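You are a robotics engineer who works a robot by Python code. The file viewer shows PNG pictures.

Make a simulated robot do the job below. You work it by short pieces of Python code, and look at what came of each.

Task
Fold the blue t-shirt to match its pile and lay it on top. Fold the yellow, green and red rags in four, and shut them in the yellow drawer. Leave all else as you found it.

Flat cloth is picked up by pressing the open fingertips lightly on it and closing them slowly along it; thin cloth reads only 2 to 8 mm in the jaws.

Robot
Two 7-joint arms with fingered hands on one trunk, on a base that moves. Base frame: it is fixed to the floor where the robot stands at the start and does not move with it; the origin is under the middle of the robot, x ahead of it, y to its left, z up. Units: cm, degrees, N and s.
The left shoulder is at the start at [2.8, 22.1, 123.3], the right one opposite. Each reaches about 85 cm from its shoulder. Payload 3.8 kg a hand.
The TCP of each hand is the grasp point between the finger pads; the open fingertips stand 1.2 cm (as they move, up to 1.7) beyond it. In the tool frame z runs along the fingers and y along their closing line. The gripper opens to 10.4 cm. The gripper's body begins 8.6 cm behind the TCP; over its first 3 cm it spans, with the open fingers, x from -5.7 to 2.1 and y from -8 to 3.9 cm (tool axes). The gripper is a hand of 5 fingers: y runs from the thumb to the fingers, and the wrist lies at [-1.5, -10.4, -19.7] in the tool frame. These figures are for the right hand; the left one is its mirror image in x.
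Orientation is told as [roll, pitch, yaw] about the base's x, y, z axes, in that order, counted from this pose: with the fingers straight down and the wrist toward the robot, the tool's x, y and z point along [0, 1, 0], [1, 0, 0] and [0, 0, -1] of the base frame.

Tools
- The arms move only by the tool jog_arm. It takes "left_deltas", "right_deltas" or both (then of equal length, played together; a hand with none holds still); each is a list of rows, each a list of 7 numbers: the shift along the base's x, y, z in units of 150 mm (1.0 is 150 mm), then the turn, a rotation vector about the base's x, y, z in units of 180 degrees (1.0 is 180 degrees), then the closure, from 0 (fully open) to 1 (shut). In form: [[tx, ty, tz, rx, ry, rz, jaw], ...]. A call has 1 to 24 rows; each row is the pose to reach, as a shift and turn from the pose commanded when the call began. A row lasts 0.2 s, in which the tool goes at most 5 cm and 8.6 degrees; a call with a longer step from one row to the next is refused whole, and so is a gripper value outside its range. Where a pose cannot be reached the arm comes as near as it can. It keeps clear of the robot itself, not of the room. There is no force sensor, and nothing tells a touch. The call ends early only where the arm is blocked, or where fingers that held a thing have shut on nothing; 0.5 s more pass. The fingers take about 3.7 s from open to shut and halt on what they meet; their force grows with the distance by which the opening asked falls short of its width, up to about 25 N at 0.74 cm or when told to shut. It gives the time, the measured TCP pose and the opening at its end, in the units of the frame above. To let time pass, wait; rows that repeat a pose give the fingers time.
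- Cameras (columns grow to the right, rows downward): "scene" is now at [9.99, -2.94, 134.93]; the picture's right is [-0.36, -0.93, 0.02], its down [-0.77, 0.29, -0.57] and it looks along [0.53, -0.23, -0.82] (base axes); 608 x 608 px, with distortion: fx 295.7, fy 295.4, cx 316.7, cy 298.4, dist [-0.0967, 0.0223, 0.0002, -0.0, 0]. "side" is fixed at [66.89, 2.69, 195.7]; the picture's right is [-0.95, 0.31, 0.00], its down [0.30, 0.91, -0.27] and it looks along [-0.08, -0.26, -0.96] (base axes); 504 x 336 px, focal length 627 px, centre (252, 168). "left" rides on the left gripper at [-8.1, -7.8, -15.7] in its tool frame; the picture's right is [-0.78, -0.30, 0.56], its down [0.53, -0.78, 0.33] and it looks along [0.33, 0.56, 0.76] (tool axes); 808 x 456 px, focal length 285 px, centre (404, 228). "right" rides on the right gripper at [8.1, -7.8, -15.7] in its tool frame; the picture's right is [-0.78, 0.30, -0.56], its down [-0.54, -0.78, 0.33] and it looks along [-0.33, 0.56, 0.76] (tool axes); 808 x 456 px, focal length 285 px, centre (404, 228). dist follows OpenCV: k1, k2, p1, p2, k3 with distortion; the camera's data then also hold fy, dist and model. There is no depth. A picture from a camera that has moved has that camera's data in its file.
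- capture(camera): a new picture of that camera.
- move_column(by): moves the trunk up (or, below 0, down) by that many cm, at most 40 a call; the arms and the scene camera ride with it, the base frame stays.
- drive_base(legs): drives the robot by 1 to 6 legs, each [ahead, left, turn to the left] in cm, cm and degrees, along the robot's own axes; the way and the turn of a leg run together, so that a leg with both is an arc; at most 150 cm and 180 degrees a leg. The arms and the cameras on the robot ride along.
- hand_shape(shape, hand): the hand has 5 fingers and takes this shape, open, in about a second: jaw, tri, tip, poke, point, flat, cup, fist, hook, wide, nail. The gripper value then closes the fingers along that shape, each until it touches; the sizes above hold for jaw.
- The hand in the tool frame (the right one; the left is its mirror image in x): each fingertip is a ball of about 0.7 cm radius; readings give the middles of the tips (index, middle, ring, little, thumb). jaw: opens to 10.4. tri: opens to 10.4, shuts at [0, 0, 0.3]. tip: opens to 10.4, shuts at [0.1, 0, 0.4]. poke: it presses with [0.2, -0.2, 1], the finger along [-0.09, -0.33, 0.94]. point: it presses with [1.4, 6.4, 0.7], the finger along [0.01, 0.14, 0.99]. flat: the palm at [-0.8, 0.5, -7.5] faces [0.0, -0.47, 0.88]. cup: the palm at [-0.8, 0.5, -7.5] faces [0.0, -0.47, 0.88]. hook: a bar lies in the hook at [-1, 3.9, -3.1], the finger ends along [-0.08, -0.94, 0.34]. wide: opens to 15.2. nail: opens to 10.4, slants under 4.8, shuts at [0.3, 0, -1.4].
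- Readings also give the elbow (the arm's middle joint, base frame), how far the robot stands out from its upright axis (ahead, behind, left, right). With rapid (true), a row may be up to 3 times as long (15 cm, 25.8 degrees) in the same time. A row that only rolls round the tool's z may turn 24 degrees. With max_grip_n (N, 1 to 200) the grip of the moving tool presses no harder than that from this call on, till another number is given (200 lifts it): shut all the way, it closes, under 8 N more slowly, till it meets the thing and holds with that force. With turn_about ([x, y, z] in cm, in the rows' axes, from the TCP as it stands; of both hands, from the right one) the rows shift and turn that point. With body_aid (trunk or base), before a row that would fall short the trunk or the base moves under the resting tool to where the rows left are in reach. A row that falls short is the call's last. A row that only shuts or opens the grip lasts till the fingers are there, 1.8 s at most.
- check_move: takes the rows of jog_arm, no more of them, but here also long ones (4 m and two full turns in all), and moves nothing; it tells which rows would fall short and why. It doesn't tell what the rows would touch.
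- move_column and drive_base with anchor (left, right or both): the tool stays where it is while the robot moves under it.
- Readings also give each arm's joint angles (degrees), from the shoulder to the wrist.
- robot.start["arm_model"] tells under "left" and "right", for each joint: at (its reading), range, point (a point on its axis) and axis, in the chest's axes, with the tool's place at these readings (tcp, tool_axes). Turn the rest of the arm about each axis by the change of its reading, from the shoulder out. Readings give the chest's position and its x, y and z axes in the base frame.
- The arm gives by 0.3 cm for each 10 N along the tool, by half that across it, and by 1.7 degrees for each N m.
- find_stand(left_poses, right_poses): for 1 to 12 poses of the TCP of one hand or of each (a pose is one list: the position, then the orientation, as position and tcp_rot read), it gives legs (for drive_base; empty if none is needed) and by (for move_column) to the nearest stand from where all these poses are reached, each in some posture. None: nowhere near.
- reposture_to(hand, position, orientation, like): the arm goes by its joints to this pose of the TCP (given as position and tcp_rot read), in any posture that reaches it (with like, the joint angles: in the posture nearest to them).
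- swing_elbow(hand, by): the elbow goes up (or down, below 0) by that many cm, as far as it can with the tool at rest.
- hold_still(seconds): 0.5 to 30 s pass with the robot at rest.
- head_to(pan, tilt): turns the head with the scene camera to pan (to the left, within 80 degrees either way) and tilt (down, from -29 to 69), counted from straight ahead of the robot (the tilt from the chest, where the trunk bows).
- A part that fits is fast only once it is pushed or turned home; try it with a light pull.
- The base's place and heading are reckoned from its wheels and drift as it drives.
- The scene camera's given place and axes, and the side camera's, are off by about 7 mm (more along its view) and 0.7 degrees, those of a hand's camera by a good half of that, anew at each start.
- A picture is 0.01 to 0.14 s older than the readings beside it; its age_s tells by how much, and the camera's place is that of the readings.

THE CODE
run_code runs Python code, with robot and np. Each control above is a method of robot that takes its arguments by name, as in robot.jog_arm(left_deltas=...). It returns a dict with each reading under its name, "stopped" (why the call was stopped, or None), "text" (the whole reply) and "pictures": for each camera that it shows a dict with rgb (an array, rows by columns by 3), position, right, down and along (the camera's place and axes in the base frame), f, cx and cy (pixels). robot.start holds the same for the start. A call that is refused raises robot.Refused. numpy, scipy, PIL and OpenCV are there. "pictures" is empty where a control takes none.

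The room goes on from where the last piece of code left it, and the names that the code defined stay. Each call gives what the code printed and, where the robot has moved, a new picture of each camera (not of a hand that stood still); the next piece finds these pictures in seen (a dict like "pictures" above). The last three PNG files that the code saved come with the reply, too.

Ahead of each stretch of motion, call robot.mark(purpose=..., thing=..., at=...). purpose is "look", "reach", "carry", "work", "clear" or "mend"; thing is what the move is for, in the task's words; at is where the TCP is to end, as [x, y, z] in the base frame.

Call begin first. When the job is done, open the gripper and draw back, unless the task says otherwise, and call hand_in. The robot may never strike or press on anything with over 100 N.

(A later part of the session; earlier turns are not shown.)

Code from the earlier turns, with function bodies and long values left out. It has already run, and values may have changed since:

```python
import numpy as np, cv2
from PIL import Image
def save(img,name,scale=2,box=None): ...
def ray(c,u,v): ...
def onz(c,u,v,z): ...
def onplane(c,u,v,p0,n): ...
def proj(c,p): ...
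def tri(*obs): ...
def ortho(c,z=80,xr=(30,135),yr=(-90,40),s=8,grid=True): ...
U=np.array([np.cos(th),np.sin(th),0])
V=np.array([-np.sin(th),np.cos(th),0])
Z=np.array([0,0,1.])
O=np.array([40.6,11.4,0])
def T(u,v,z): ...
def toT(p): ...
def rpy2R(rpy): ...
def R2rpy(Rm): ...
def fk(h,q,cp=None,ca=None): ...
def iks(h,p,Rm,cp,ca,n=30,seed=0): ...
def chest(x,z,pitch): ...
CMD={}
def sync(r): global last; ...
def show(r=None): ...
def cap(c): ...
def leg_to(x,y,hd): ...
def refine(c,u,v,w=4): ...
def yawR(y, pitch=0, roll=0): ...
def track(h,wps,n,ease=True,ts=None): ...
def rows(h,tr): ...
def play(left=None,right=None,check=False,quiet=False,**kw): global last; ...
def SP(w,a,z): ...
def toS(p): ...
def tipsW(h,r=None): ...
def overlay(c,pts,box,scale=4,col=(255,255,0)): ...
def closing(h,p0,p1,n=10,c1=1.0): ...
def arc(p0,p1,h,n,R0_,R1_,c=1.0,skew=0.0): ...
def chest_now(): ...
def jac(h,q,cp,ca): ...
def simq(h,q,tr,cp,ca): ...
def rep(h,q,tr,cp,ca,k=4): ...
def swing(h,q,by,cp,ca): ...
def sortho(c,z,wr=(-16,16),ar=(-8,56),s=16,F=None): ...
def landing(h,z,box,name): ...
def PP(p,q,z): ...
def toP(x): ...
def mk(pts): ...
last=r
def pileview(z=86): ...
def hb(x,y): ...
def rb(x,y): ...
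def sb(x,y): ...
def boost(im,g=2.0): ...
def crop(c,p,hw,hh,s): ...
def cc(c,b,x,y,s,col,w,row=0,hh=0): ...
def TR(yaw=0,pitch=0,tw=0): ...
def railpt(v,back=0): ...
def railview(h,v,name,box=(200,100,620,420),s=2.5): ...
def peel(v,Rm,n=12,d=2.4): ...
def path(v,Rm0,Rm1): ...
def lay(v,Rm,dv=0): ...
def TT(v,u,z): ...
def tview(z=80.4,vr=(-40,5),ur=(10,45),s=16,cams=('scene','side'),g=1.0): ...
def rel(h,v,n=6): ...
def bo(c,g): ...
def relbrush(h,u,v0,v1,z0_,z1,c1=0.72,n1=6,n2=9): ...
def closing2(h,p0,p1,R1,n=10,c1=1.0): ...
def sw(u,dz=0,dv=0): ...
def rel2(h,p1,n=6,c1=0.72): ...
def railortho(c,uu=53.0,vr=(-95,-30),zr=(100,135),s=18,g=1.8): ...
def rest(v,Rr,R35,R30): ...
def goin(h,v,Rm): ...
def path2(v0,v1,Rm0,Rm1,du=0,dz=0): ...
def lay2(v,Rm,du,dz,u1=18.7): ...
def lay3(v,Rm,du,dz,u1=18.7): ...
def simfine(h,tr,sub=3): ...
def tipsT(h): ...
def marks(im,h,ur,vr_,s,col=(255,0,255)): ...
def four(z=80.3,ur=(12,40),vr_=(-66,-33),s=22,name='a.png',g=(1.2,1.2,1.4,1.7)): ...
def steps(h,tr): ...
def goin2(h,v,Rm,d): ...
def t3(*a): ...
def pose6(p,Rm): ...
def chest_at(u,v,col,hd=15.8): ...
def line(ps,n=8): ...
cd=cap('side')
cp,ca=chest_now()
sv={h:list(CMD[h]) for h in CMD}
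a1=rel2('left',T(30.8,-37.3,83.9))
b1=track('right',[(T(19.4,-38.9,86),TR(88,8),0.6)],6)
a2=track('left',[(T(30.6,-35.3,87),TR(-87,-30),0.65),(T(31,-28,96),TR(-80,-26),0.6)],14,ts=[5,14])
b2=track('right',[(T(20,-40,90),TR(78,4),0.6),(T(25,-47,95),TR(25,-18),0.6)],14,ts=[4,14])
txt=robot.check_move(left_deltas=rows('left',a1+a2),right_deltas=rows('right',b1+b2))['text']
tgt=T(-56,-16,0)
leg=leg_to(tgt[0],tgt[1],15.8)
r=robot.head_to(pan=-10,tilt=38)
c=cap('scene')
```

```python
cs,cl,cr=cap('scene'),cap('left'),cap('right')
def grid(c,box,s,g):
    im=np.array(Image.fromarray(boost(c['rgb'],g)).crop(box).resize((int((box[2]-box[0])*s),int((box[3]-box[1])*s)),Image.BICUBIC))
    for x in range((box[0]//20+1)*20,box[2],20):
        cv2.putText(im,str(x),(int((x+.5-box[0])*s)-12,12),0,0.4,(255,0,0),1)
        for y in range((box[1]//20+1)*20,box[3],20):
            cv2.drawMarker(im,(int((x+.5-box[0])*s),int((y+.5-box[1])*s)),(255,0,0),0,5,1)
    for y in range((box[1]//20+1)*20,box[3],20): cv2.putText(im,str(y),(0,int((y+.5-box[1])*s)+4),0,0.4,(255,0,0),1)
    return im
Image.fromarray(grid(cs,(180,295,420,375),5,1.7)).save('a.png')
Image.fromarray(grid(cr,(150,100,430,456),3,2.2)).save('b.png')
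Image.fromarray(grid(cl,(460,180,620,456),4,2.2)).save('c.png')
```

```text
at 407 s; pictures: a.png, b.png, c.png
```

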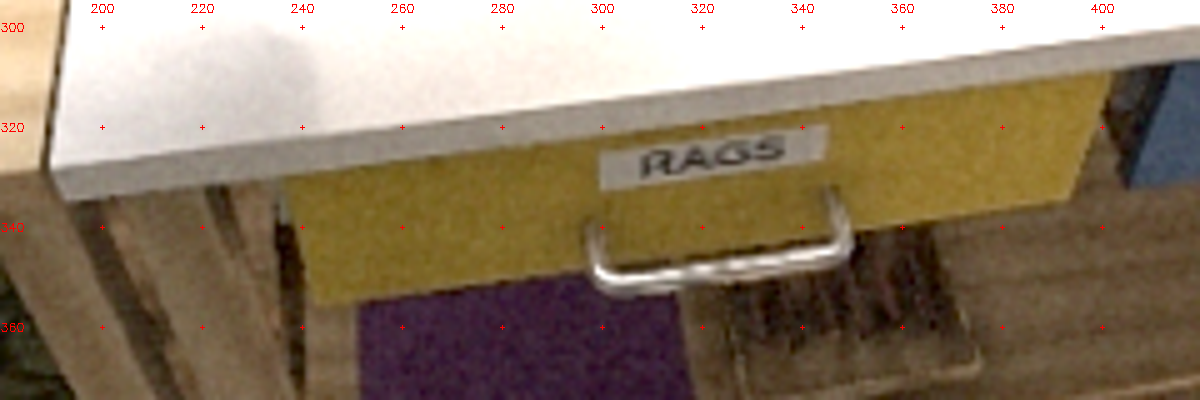

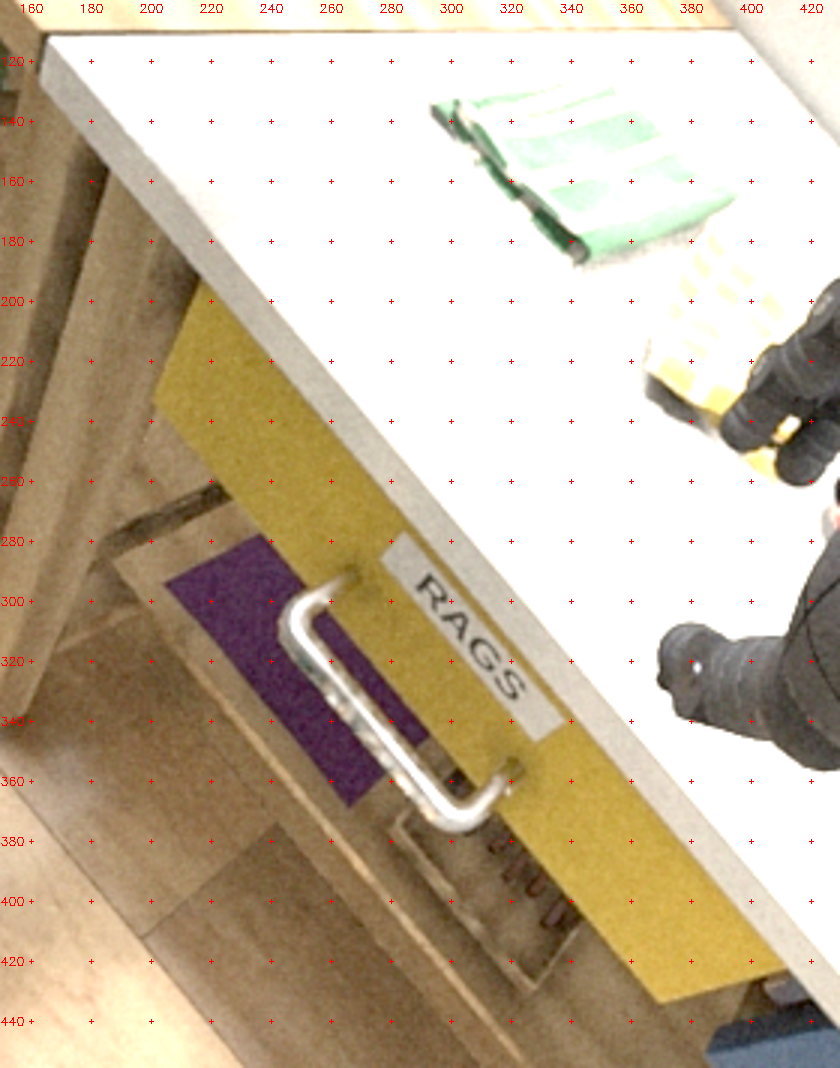

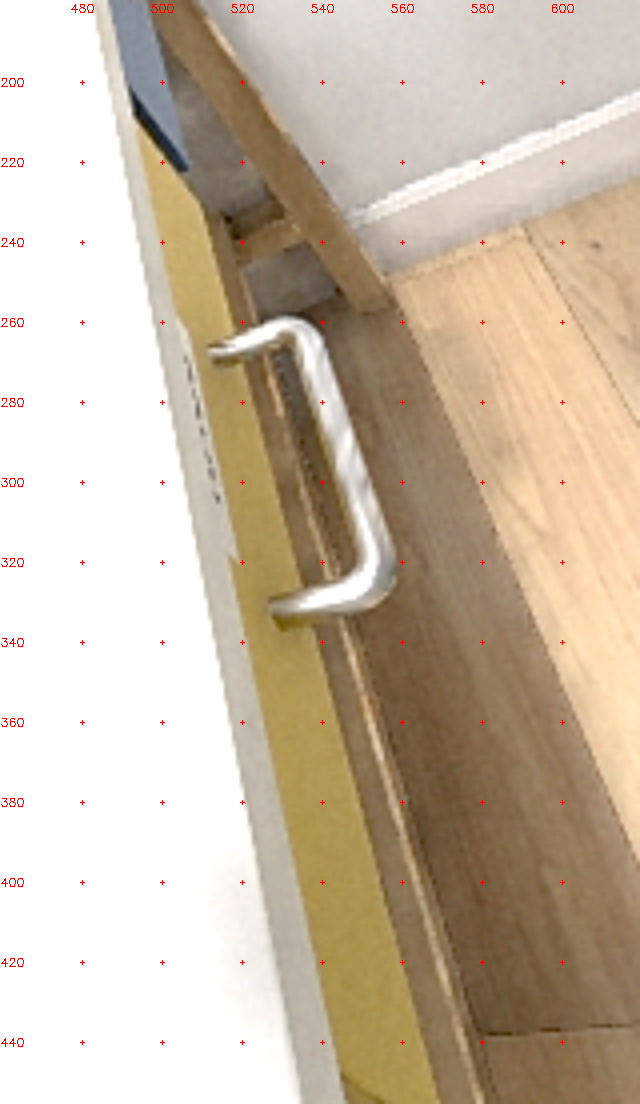

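```python
P={'barL':((cs,300.5,351.5),(cr,245+4,304),(cl,556,327)),
'barR':((cs,349,344),(cr,304+4,376),(cl,535,260)),
'rootL':((cs,297.5,340),(cr,268+4,291),(cl,529,332)),
'rootR':((cs,345,333),(cr,322+4,355),(cl,513,267)),
'frontBL':((cs,242.5,355.5),(cr,201+4,234)),
'frontBR':((cs,393,334.3),(cr,370+4,434),(cl,510,229)),
'corner':((cs,190,328.5),(cr,165+4,111)),
'cornerlow':((cs,191.5,335),(cr,163+4,127))}
for k,a in P.items():
    o=tri(*a); print(k,toT(o[0]).round(2),o[1], toT(tri(*a[1:])[0]).round(2) if len(a)==3 else '')
print(toT(onz(cs,190,328.5,80.1)),toT(onz(cr,169,111,80.0)),toT(onz(cl,500,262,80.2)),toT(onz(cl,530,432,80.2)),toT(onz(cr,404,400,80.0)))
```

```text
barL [ -1.6  -22.31  69.38] [0.32, 0.51, 0.2] [ -1.56 -22.22  69.72]
barR [ -1.77 -34.09  69.76] [0.16, 0.34, 0.18] [ -1.74 -34.06  69.9 ]
rootL [  1.83 -22.35  69.48] [0.49, 0.51, 0.16] [  1.92 -22.47  69.74]
rootR [  1.67 -33.96  70.  ] [0.36, 0.33, 0.08] [  1.72 -33.94  70.25]
frontBL [ 4.25 -7.65 61.91] [0.17, 0.17] 
frontBR [  1.52 -47.08  66.71] [0.27, 0.27, 0.06] [  1.52 -46.86  67.06]
corner [ 1.05  0.65 79.16] [0.34, 0.34] 
cornerlow [ 1.72  1.28 76.01] [0.26, 0.26] 
[-0.21  0.16 80.1 ] [ 0.83  0.05 80.  ] [ -0.11 -26.09  80.2 ] [ 0.1  -7.78 80.2 ] [ -0.33 -42.3   80.  ]
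at 407 s; pictures: none, as the robot has not moved
```

```python
r=robot.move_column(by=-8); sync(r); show(r)
cp,ca=chest_now()
for tw,pit in ((10,-68),(15,-62)):
    Rh=TR(0,pit,tw); print(toT(Rh[:,2]+O).round(2))
    bar=T(-1.6,-28.6,69.5)
    tr=track('right',[(T(-10,-31,79),TR(12,-45,5),0.66),(bar-5*Rh[:,2],Rh,0.66),(bar+0.8*Rh[:,2],Rh,0.66)],20)
    tr+=[(bar+0.8*Rh[:,2]-U*d,Rh,1.0) for d in np.arange(2,33,2)]
    rep('right',last['right_joint angles'],tr,cp,ca,4)
    play(None,tr,check=True)
```

```text
stopped: None t 408.8 base [-8.81, -19.22, 15.5] out [62.0, 37.0, 50.0, 56.0] chest [-4.91, -18.32, 106.8] pitch 14.3 trunk [-14.6, 31.0]
  left p [44.35, 0.09, 88.18] T [  0.5 -11.9  88.2] rot [0.2, -26.2, -64.1] w 4.12 q [89, 50, -78, 93, -51, 46, 122] elbT [-27.  26. 101.]
  right p [43.77, -19.84, 87.29] T [ -5.5 -30.9  87.3] rot [-0.2, -18.2, 41.1] w 3.96 q [47, 67, -36, 136, 44, -57, 38] elbT [-39. -65.  96.]
[ 0.91  0.17 -0.37]
   right 0 [43, 69, -35, 138, 40, -54, 42] elbT [-40. -65.  97.] wrT [-20. -39. 102.] res 0.0
   right 4 [3, 37, -5, 140, 25, -51, 15] elbT [-50. -56.  82.] wrT [-24. -40.  95.] res 2.2
   right 8 [-20, 13, -2, 141, 21, -24, -8] elbT [-62. -45.  81.] wrT [-30. -39.  86.] res 0.0
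   right 12 [-20, 12, -9, 122, 20, 10, -11] elbT [-62. -44.  80.] wrT [-30. -36.  76.] res 0.0
   right 16 [-9, 9, -14, 102, 18, 29, -11] elbT [-57. -42.  78.] wrT [-27. -34.  68.] res 0.0
   right 20 [-4, 8, -15, 96, 17, 30, -11] elbT [-55. -42.  77.] wrT [-25. -33.  67.] res 0.0
   right 24 [-18, 10, -15, 105, 16, 35, -12] elbT [-61. -43.  80.] wrT [-33. -33.  67.] res 0.0
   right 28 [-32, 12, -16, 111, 15, 43, -13] elbT [-67. -44.  84.] wrT [-41. -33.  67.] res 0.0
   right 32 [-44, 14, -17, 113, 13, 54, -14] elbT [-71. -45.  88.] wrT [-49. -33.  67.] res 0.0
   right 35 [-51, 16, -18, 111, 11, 63, -15] elbT [-73. -45.  91.] wrT [-55. -33.  67.] res 0.0
right hand would fall short: row 4, 5, 19, 20, 21, 22, 23, 24 (row 4: joint 4 at its end (1 is at the shoulder); short by 2.0 cm and 6.0 degrees; no clear posture reaches the last pose from here; it does with the base 7.1 cm ahead and 7.1 to the left; it does with the tool turned by [-13.0, 27.0, 2.0] degrees about the base axes; with body_aid the robot looks for a place from which the rows are in reach)
right fingertips at the last pose, as now bent (base frame): [[17.9, -24.0, 71.5], [18.6, -25.5, 71.4], [19.0, -27.2, 71.4], [18.7, -29.1, 71.9], [16.1, -25.2, 66.2]]
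[ 0.85  0.26 -0.45]
   right 0 [44, 69, -35, 138, 41, -54, 41] elbT [-40. -65.  97.] wrT [-20. -39. 102.] res 0.0
   right 4 [5, 36, -5, 140, 28, -54, 14] elbT [-49. -55.  82.] wrT [-23. -40.  96.] res 2.3
   right 8 [-18, 7, 0, 142, 27, -33, -18] elbT [-61. -42.  80.] wrT [-29. -39.  88.] res 0.3
   right 12 [-19, 16, -8, 125, 35, 3, -21] elbT [-61. -46.  81.] wrT [-29. -38.  78.] res 0.0
   right 16 [-7, 19, -17, 106, 34, 22, -17] elbT [-56. -47.  79.] wrT [-26. -36.  70.] res 0.0
   right 20 [-3, 17, -19, 101, 34, 23, -17] elbT [-54. -46.  78.] wrT [-24. -35.  69.] res 0.0
   right 24 [-18, 20, -19, 110, 32, 29, -18] elbT [-60. -47.  81.] wrT [-32. -35.  69.] res 0.0
   right 28 [-31, 23, -19, 116, 30, 38, -19] elbT [-65. -49.  85.] wrT [-40. -35.  69.] res 0.0
   right 32 [-43, 26, -21, 118, 27, 49, -20] elbT [-69. -50.  89.] wrT [-48. -35.  69.] res 0.0
   right 35 [-51, 28, -23, 116, 24, 58, -20] elbT [-71. -51.  92.] wrT [-54. -35.  69.] res 0.0
right hand would fall short: row 4, 5, 6, 19, 20, 21, 22, 23, 24 (row 4: joint 4 at its end (1 is at the shoulder); short by 1.9 cm and 6.0 degrees; the last pose is in reach with the trunk moved by -10.0 cm; with body_aid the robot looks for a place from which the rows are in reach)
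right fingertips at the last pose, as now bent (base frame): [[18.1, -23.8, 71.3], [18.9, -25.3, 71.1], [19.4, -27.0, 71.1], [19.3, -28.8, 71.6], [15.7, -25.2, 66.2]]
at 409 s; pictures: scene, right, left, side
```

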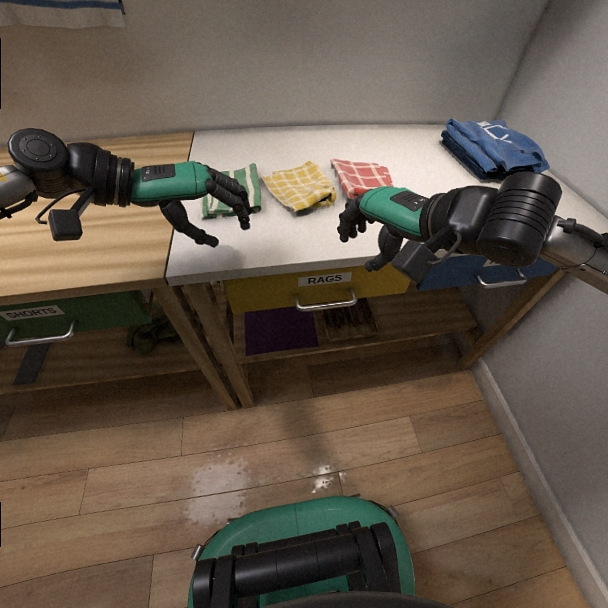

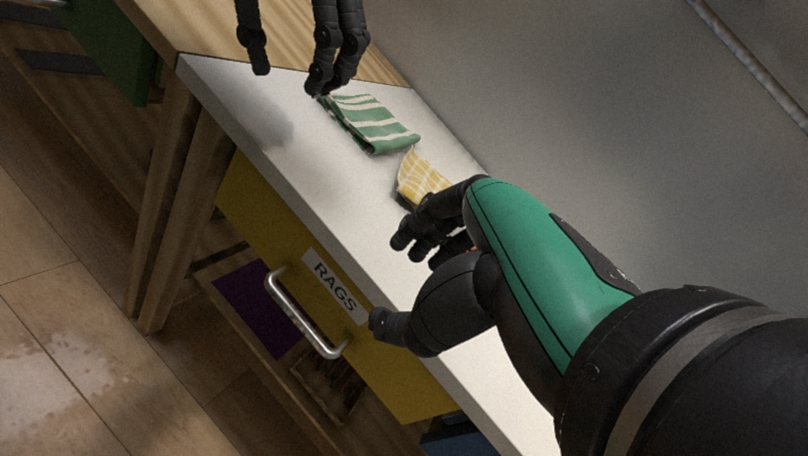

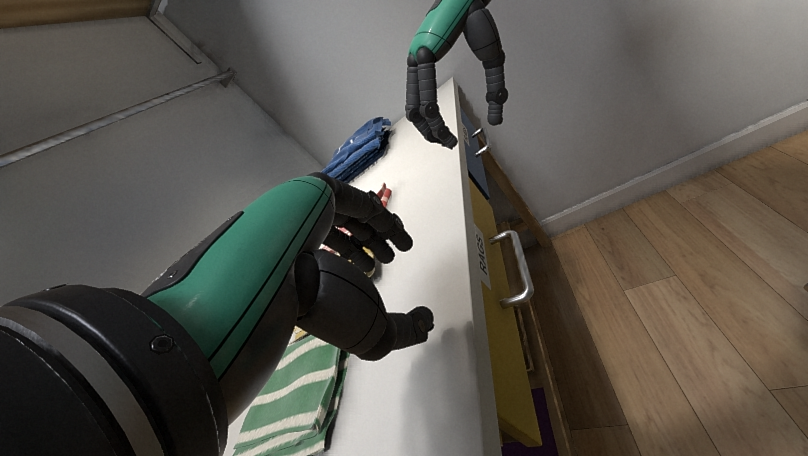

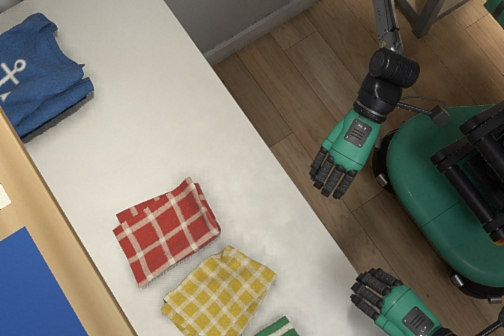

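```python
for tw,pit,vv in ((22,-68,-30.0),(28,-68,-30.0),(28,-55,-30),(34,-68,-30),(28,-80,-30)):
    Rh=TR(0,pit,tw); print('\n',tw,pit,vv,toT(Rh[:,2]+O).round(2))
    bar=T(-1.6,vv,69.5)
    tr=track('right',[(T(-6,-32,79),TR(12,-42,12),0.66),(bar-4.5*Rh[:,2],Rh,0.66),(bar+0.6*Rh[:,2],Rh,0.66)],10)
    tr+=[(bar+0.6*Rh[:,2]-U*d,Rh,1.0) for d in np.arange(6,33,2)]
    print(robot.check_move(right_deltas=rows('right',tr))['text'].split('\n')[0][:260])
```

```text
22 -68 -30.0 [ 0.86  0.37 -0.35]
right hand would fall short: row 22, 23, 24 (row 22: the arm would meet the robot's body; short by 1.8 cm and 0.0 degrees; the last pose is in reach with the trunk moved by -5.0 cm; with body_aid the robot looks for a place from which the rows are in reach)

 28 -68 -30.0 [ 0.82  0.47 -0.33]
right hand would fall short: row 24 (row 24: the arm would meet the robot's body; short by 2.3 cm and 0.0 degrees; the last pose is in reach with the trunk moved by -5.0 cm; with body_aid the robot looks for a place from which the rows are in reach)

 28 -55 -30 [ 0.72  0.47 -0.51]
right hand would fall short: row 24 (row 24: the arm would meet the robot's body; short by 0.7 cm and 0.0 degrees; the last pose is in reach with the trunk moved by -5.0 cm; with body_aid the robot looks for a place from which the rows are in reach)

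 34 -68 -30 [ 0.77  0.56 -0.31]
right hand would fall short: row 24 (row 24: the arm would meet the robot's body; short by 1.7 cm and 0.0 degrees; the last pose is in reach with the trunk moved by -5.0 cm; with body_aid the robot looks for a place from which the rows are in reach)

 28 -80 -30 [ 0.87  0.47 -0.15]
right hand would fall short: row 23, 24 (row 23: the arm would meet the robot's body; short by 0.5 cm and 0.0 degrees; the last pose is in reach with the trunk moved by -10.0 cm; with body_aid the robot looks for a place from which the rows are in reach)
at 409 s; pictures: scene, side
```

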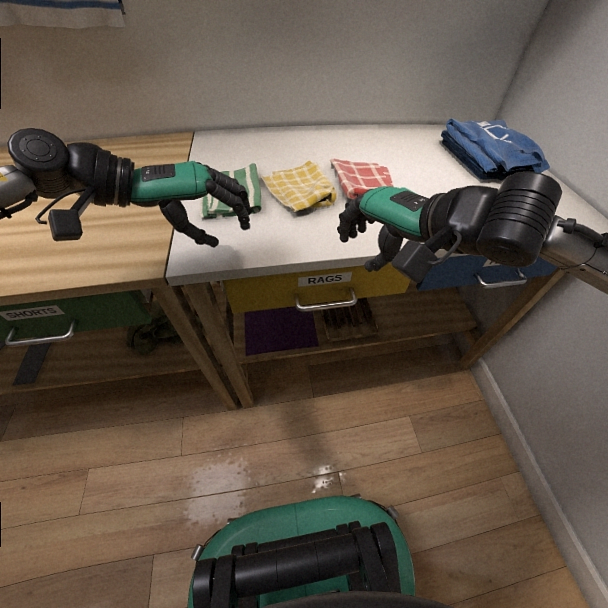

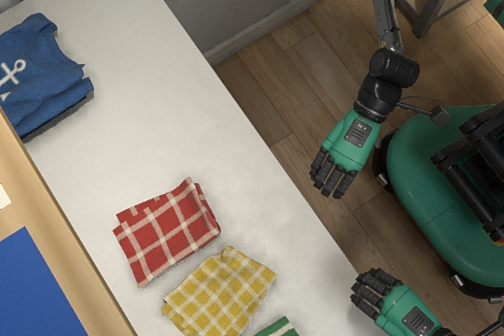

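```python
Rh=TR(0,-68,25); nb=np.sin(np.radians(68))*U-np.cos(np.radians(68))*Z; yb=Rh[:,1]
bar=T(-1.6,-29.2,69.5)
tr=track('right',[(T(-6.2,-31.5,79),TR(12,-42,12),0.66),(bar-4.0*nb-0.5*V,Rh,0.72)],14)
print(steps('right',tr)); cp,ca=chest_now(); rep('right',last['right_joint angles'],tr,cp,ca,3)
txt=robot.check_move(right_deltas=rows('right',tr))['text']; print(txt)
if txt.startswith('every row'):
    robot.mark(purpose='reach',thing='yellow drawer',at=[float(x) for x in bar])
    r=play(None,tr)
    cr=cap('right'); cl=cap('left'); cs=cap('scene')
    pts=[T(-1.6,v,69.5) for v in np.arange(-22.3,-34.2,-1.18)]+[T(1.8,-22.3,69.5),T(1.8,-34,69.5)]
    Image.fromarray(overlay(bo(cr,2.2),pts+list(tipsW('right')[[0,1,4]]),(200,120,560,420),3,(0,255,255))).save('a.png')
    Image.fromarray(overlay(bo(cl,2.2),pts+list(tipsW('right')[[0,1,4]]),(440,150,700,380),4,(0,255,255))).save('b.png')
```

```text
(np.float64(1.45), np.float64(4.79))
   right 0 [43, 69, -35, 137, 40, -52, 41] elbT [-40. -65.  97.] wrT [-20. -39. 101.] res 0.0
   right 3 [24, 73, -30, 138, 13, -37, 62] elbT [-44. -66.  97.] wrT [-23. -41.  95.] res 0.0
   right 6 [-2, 58, -18, 133, -25, -24, 80] elbT [-50. -63.  89.] wrT [-25. -41.  86.] res 0.0
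   right 9 [-13, 18, -4, 119, -52, 10, 76] elbT [-58. -47.  80.] wrT [-26. -41.  77.] res 0.0
   right 12 [-9, -3, 4, 104, -48, 35, 57] elbT [-57. -37.  78.] wrT [-25. -40.  69.] res 0.0
   right 13 [-8, -5, 6, 100, -46, 40, 54] elbT [-56. -36.  78.] wrT [-25. -39.  68.] res 0.0
every row is in reach
right fingertips at the last pose, as now bent (base frame): [[44.6, -17.7, 73.4], [45.7, -19.0, 73.1], [46.5, -20.5, 72.9], [46.6, -22.4, 73.3], [42.9, -18.8, 68.0]]
stopped: None t 412.2 base [-8.8, -19.22, 15.6] out [63.0, 37.0, 50.0, 36.0] chest [-4.8, -18.28, 106.78] pitch 14.4 trunk [-14.6, 31.0]
  left p [44.44, 0.16, 87.95] T [  0.6 -11.9  88. ] rot [0.0, -26.2, -63.9] w 4.12 q [89, 49, -78, 93, -51, 46, 122] elbT [-27.  26. 101.]
  right p [43.73, -18.59, 70.74] T [ -5.2 -29.7  70.7] rot [25.5, -67.8, 15.3] w 2.96 q [-8, -2, 3, 100, -41, 38, 51] elbT [-56. -37.  78.]
  err right [ 0.15  0.03 -0.26] tips [[0.59, 2.09, 0.46], [-1.04, 2.22, 0.41], [-2.81, 2.22, -0.01], [-4.21, 2.54, -1.19], [0.04, -2.24, 0.36]]
at 412 s; pictures: scene, right, side, a.png, b.png
```

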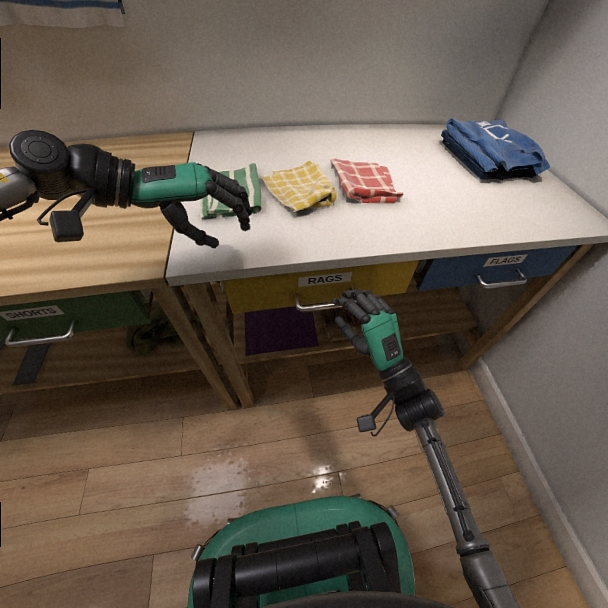

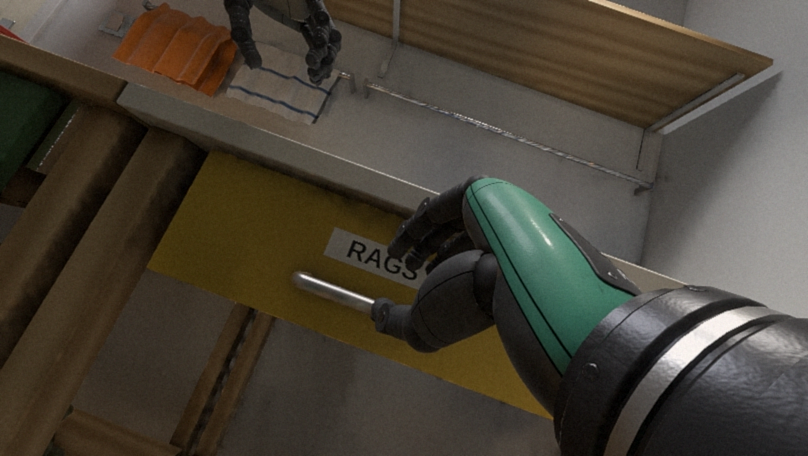

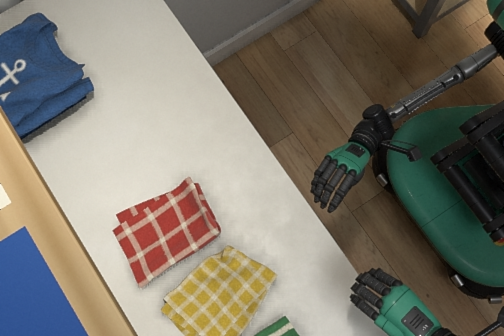

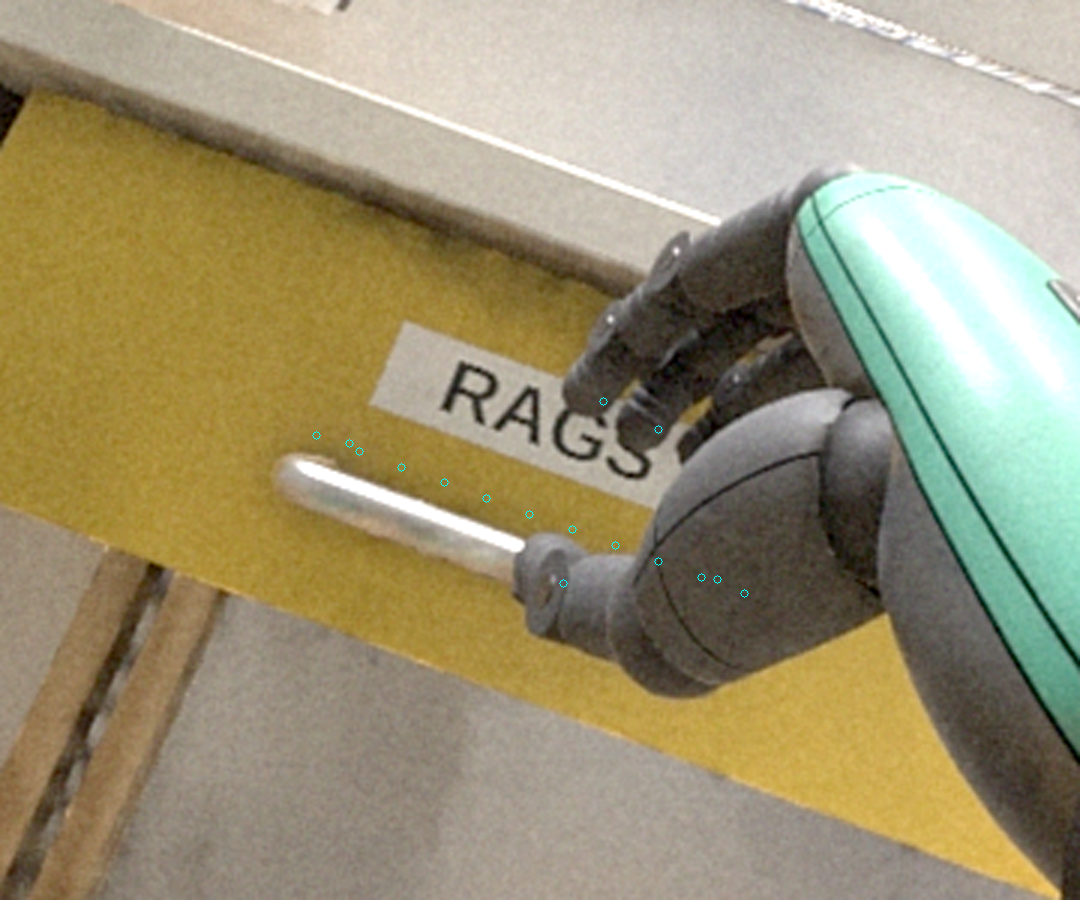

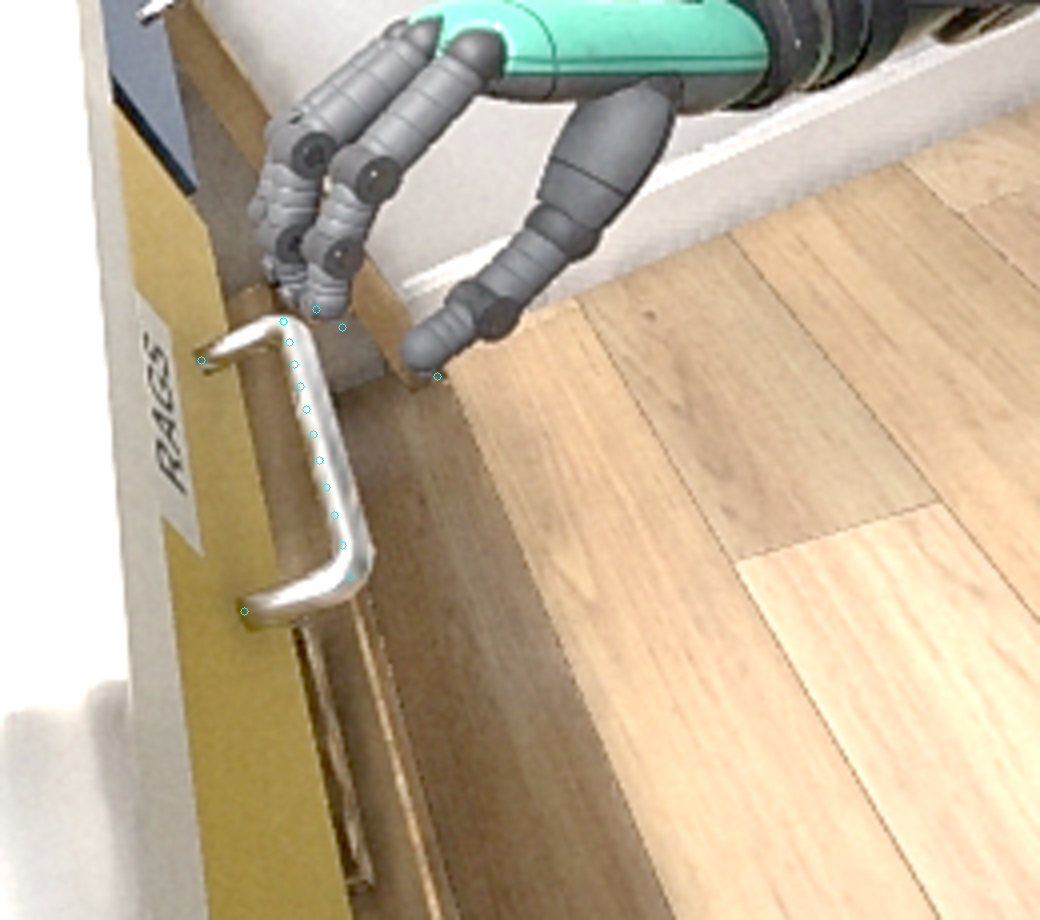

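```python
cr0=seen['right']
# earlier view from above (after the trunk was lowered) is gone; use the present view with the left camera
def on_u(c,x,y,uu):
    p=np.array(c['position']); d=onz(c,x,y,p[2]-10)-p
    if d@U<0: d=-d
    t=(uu-toT(p)[0])/(d@U); return toT(p+t*d)
for uu in (-1.3,-1.6,-2.0):
    print(uu,[on_u(cr,200+x/3+4.7-.5,120+y/3+3.7-.5,uu).round(2) for x,y in ((297,478),(400,512),(510,555))])
print('front bottom',[on_u(cr,x+4.7,y+3.7,1.8).round(2) for x,y in ((147,267),(552,419))],'front top',[on_u(cr,x+4.7,y+3.7,1.8).round(2) for x,y in ((210,151),(400,214))])
print('table',[on_u(cr,x+4.7,y+3.7,0).round(2) for x,y in ((129,83),(117,103),(438,193))])
print(toT(cr['position']),toT(cl['position']))
```

```text
-1.3 [array([ -1.3 , -22.62,  68.17]), array([ -1.3 , -25.45,  68.27]), array([ -1.3 , -28.52,  68.21])]
-1.6 [array([ -1.6, -22.7,  68.2]), array([ -1.6 , -25.5 ,  68.29]), array([ -1.6 , -28.53,  68.24])]
-2.0 [array([ -2.  , -22.81,  68.24]), array([ -2.  , -25.56,  68.33]), array([ -2.  , -28.54,  68.27])]
front bottom [array([ 1.8 , -9.17, 64.44]), array([  1.8 , -46.32,  64.32])] front top [array([ 1.8 , -9.18, 76.06]), array([  1.8 , -28.22,  76.6 ])]
table [array([-0.  , -0.83, 79.07]), array([-0.  , -0.89, 76.9 ]), array([  0.  , -30.83,  79.19])]
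[-24.37 -28.95  70.28] [-9.9   0.29 98.62]
at 412 s; pictures: none, as the robot has not moved
```

```python
bar=T(-1.8,-29.2,68.3); pg=bar+0.65*nb
tr=track('right',[(bar-2.0*nb-0.2*V,Rh,0.72),(pg,Rh,0.73)],7)
tr+=[(pg,Rh,c) for c in (0.8,0.87,0.94,1.0,1.0)]
robot.mark(purpose='reach',thing='yellow drawer',at=[float(x) for x in pg])
r=play(None,tr,max_grip_n=30)
cr=cap('right'); cl=cap('left')
save(bo(cr,2.2)['rgb'],'a.png',4,(260,160,520,380)); save(bo(cl,2.2)['rgb'],'b.png',6,(460,170,620,330))
```

```text
stopped: None t 416.3 base [-8.8, -19.22, 15.5] out [63.0, 37.0, 50.0, 36.0] chest [-4.69, -18.23, 106.71] pitch 14.5 trunk [-14.6, 31.0]
  left p [44.54, 0.17, 87.91] T [  0.7 -11.9  87.9] rot [0.0, -26.2, -63.9] w 4.12 q [89, 50, -78, 93, -51, 46, 122] elbT [-27.  26. 101.]
  right p [47.75, -16.88, 67.59] T [ -0.8 -29.2  67.6] rot [24.3, -67.7, 16.3] w 0.68 q [2, 3, -2, 86, -27, 37, 39] elbT [-51. -40.  77.]
  err right [ 0.35  0.14 -0.47] tips [[0.74, 0.77, 0.32], [-1.03, 0.42, 0.0], [-2.75, 0.7, -0.05], [-4.08, 1.4, -1.23], [-0.09, -0.38, -0.03]]
at 416 s; pictures: scene, right, side, a.png, b.png
```

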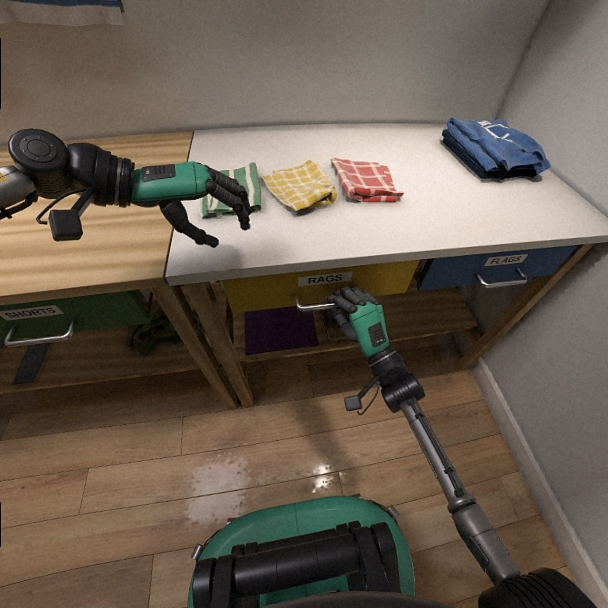

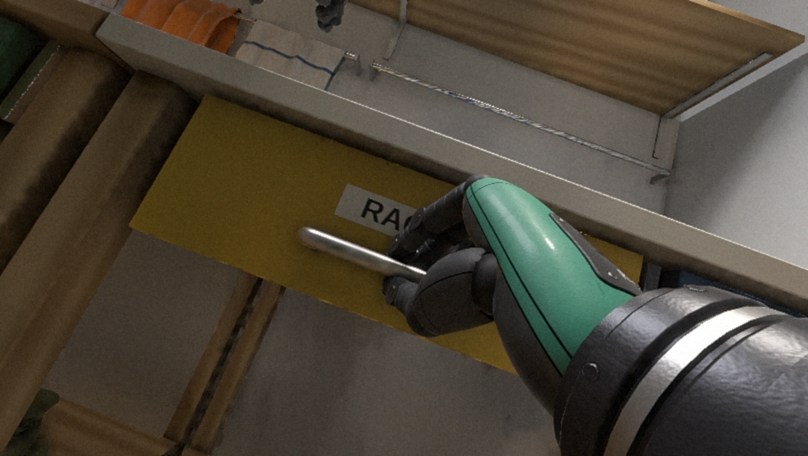

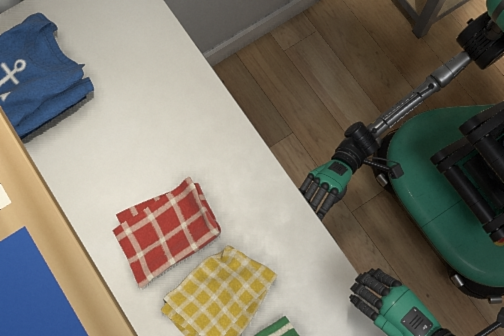

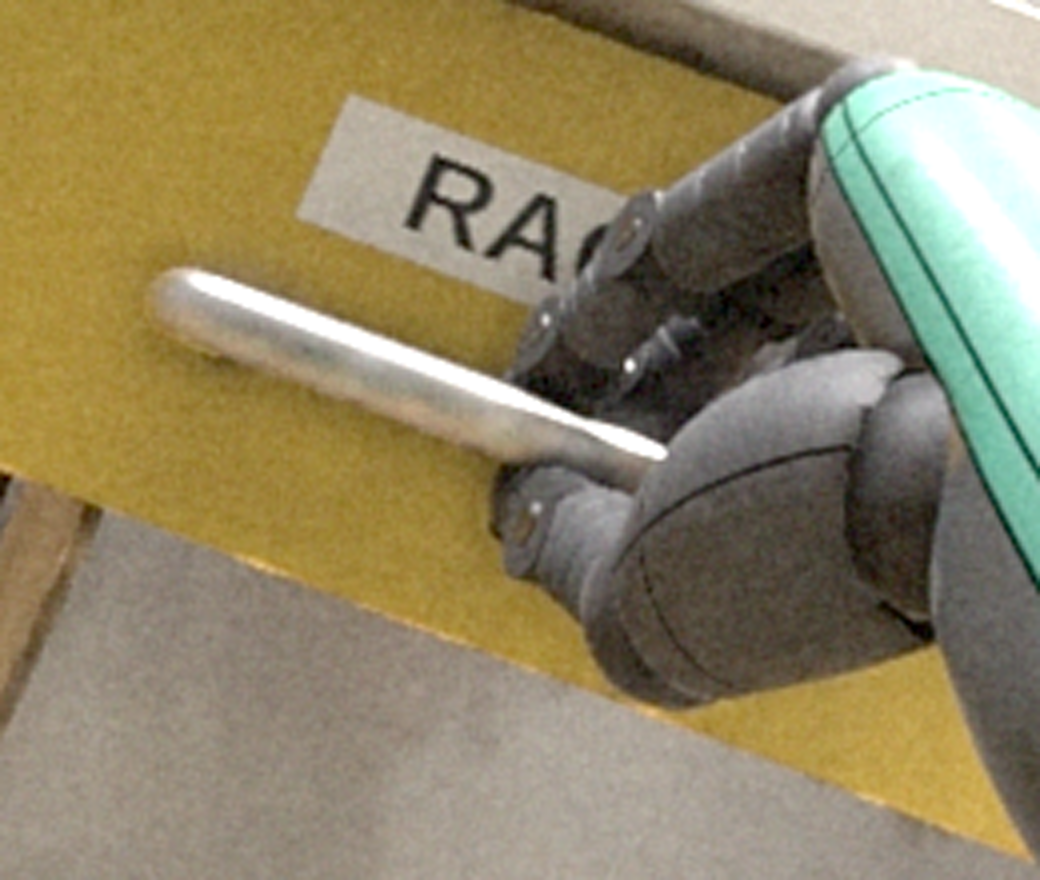

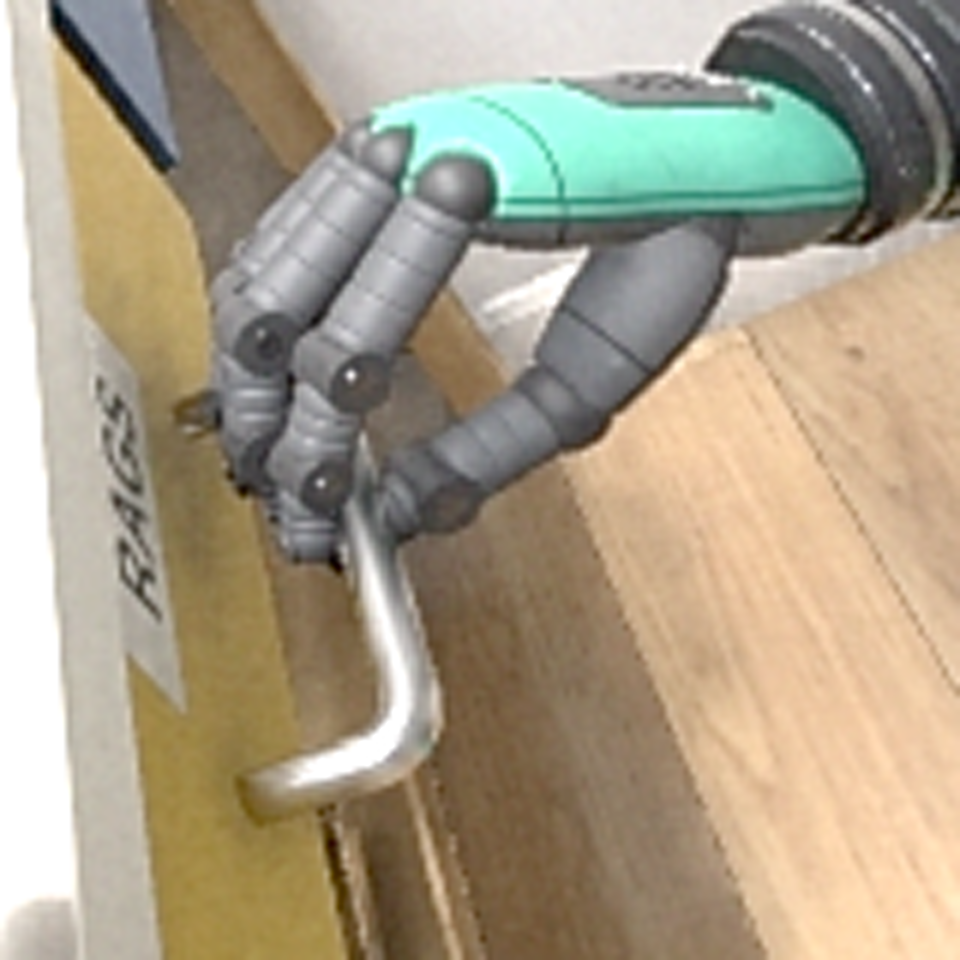

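```python
p0=pg-0.25*Z
robot.mark(purpose='work',thing='yellow drawer',at=[float(x) for x in p0-26*U])
ds=[0.2,0.6,1.1,1.8,2.7,3.8,5.1,6.6,8.2,9.9,11.6,13.3,15,16.6,18,19.2,20]
tr=[(p0-U*d,Rh,1.0) for d in ds]
r=play(None,tr)
cs=cap('scene'); save(bo(cs,1.5)['rgb'],'a.png',4,(170,220,470,450))
save(bo(cap('left'),1.8)['rgb'],'b.png',2.5,(420,100,808,456))
```

```text
stopped: None t 420.2 base [-8.8, -19.22, 15.6] out [63.0, 37.0, 50.0, 36.0] chest [-4.72, -18.23, 106.82] pitch 14.4 trunk [-14.6, 31.0]
  left p [44.54, 0.15, 87.88] T [  0.7 -11.9  87.9] rot [0.0, -26.2, -63.9] w 4.12 q [89, 49, -78, 93, -51, 45, 122] elbT [-27.  26. 101.]
  right p [28.71, -22.16, 67.68] T [-20.6 -29.1  67.7] rot [22.3, -68.2, 18.3] w 0.44 q [-32, 14, -8, 106, -6, 48, 17] elbT [-66. -45.  84.]
  err right [ 0.56  0.31 -0.13] tips [[0.15, 0.81, 0.27], [-1.11, 0.39, 0.19], [-2.74, 0.44, -0.07], [-4.29, 1.45, -1.11], [-0.08, -0.47, 0.1]]
at 420 s; pictures: scene, right, side, a.png, b.png
```

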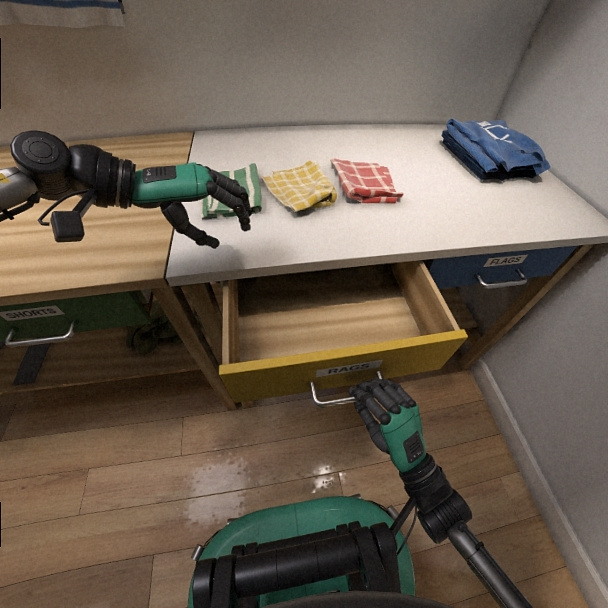

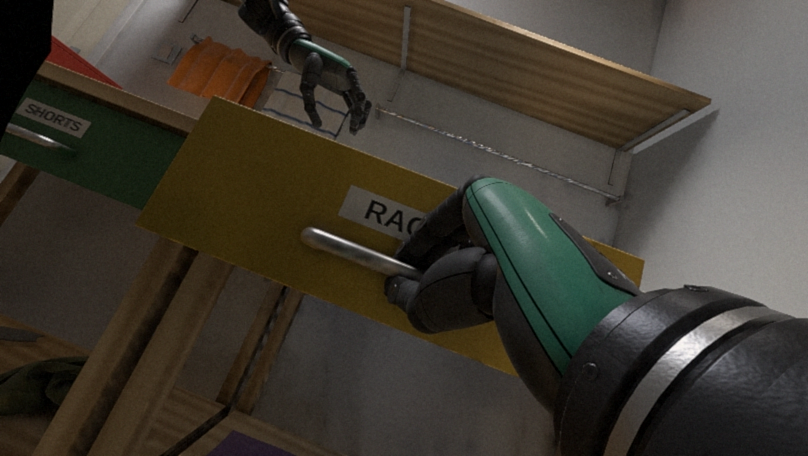

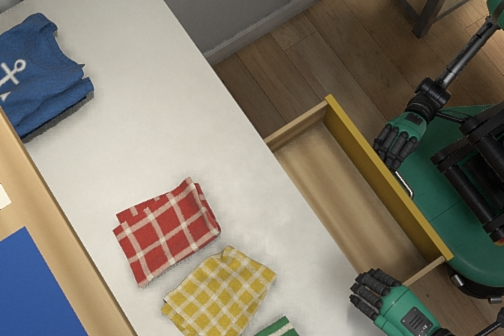

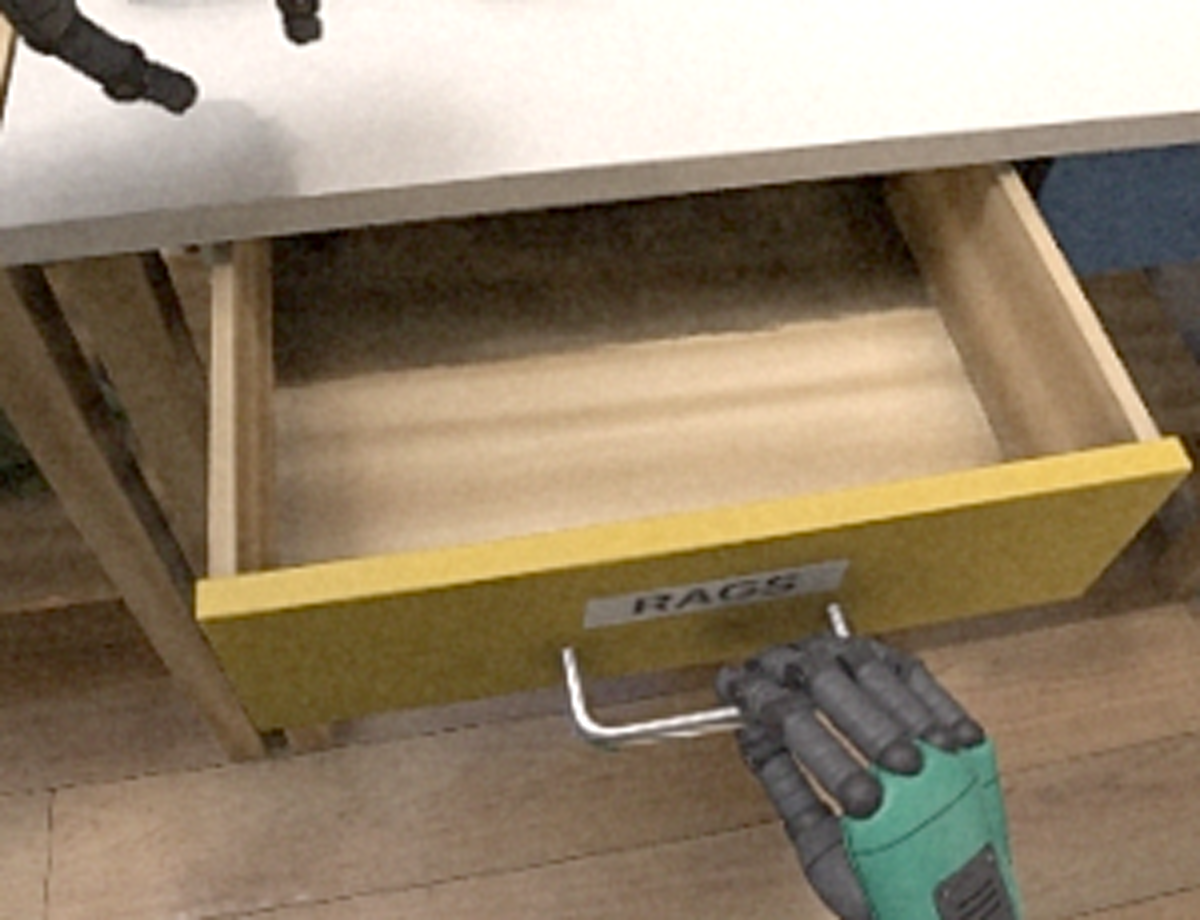

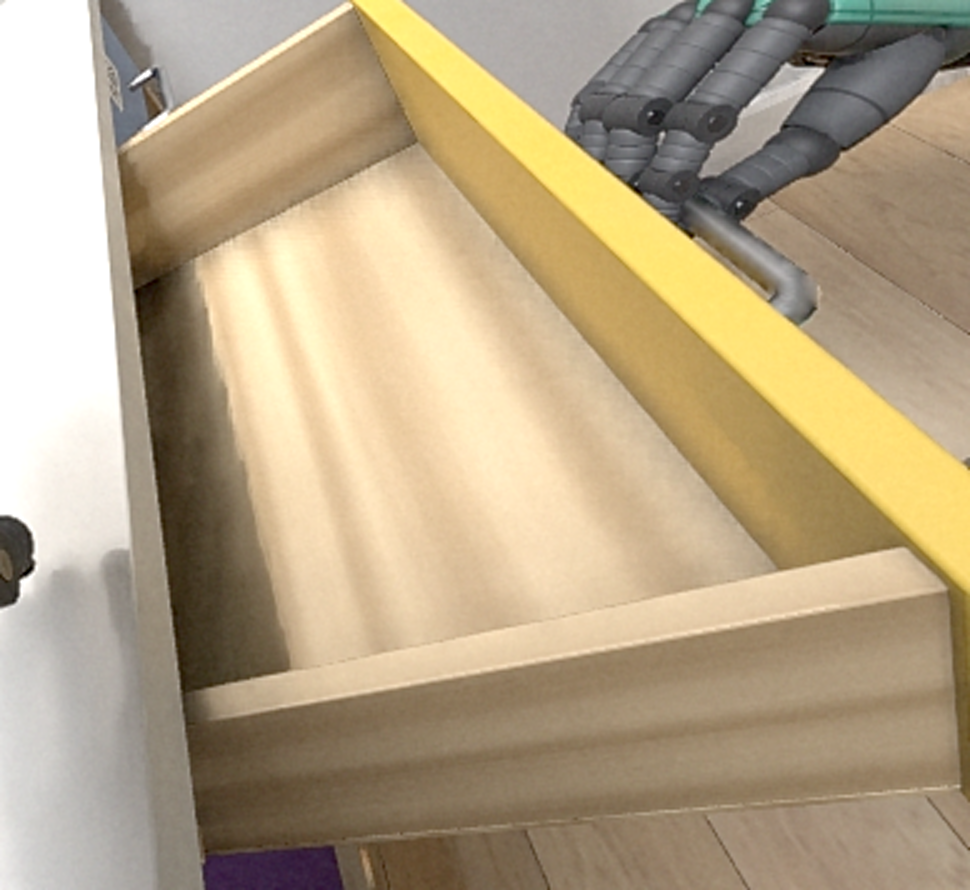

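```python
cs,cl,cd,cr=cap('scene'),cap('left'),cap('side'),cap('right')
Image.fromarray(grid(cd,(250,80,470,300),5,1.5)).save('a.png')
L=lambda x,y:(cl,420+x/2.5-.5,100+y/2.5-.5); S=lambda x,y:(cs,170+x/4-.5,220+y/4-.5)
o=tri(L(905,548),S(237,575)); print('left wall top inner front',toT(o[0]).round(2),o[1])
o=tri(L(946,588),S(210,580)); print('left wall top outer front',toT(o[0]).round(2),o[1])
o=tri(L(352,8),S(1140,441)); print('right wall top inner front',toT(o[0]).round(2),o[1])
o=tri((cr,216+4.7,96+3.7),S(197,619)); print('front top outer left',toT(o[0]).round(2),o[1])
o=tri((cr,644+4.7,259+3.7),S(1192,466)); print('front top outer right',toT(o[0]).round(2),o[1])
for z in (64.5,65,65.5,66,66.5):
    print(z,'L floor corner',toT(onz(*L(418,141),z)).round(2),'L right edge',toT(onz(*L(140,288),z)).round(2),'L front edge',toT(onz(*L(778,570),z)).round(2),'S right',toT(onz(*S(1002,458),z)).round(2),'S left',toT(onz(*S(273,560),z)).round(2))
```

```text
left wall top inner front [-15.8  -10.03  77.04] [0.14, 0.14]
left wall top outer front [-15.83  -9.09  77.05] [0.19, 0.19]
right wall top inner front [-15.48 -46.6   77.25] [0.05, 0.05]
front top outer left [-17.05  -8.64  76.62] [0.32, 0.32]
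front top outer right [-16.72 -48.43  76.82] [0.2, 0.2]
64.5 L floor corner [-16.04 -49.74  64.5 ] L right edge [  6.03 -49.09  64.5 ] L front edge [-16.08 -16.32  64.5 ] S right [ -8.76 -47.42  64.5 ] S left [-8.99 -9.25 64.5 ]
65 L floor corner [-15.94 -49.01  65.  ] L right edge [  5.8  -48.36  65.  ] L front edge [-15.99 -16.08  65.  ] S right [ -9.02 -47.14  65.  ] S left [-9.25 -9.33 65.  ]
65.5 L floor corner [-15.85 -48.27  65.5 ] L right edge [  5.57 -47.64  65.5 ] L front edge [-15.9  -15.84  65.5 ] S right [ -9.28 -46.86  65.5 ] S left [-9.51 -9.41 65.5 ]
66 L floor corner [-15.76 -47.54  66.  ] L right edge [  5.34 -46.91  66.  ] L front edge [-15.81 -15.59  66.  ] S right [ -9.54 -46.58  66.  ] S left [-9.76 -9.49 66.  ]
66.5 L floor corner [-15.67 -46.8   66.5 ] L right edge [  5.1  -46.19  66.5 ] L front edge [-15.71 -15.35  66.5 ] S right [ -9.8 -46.3  66.5] S left [-10.02  -9.57  66.5 ]
at 420 s; pictures: a.png
```

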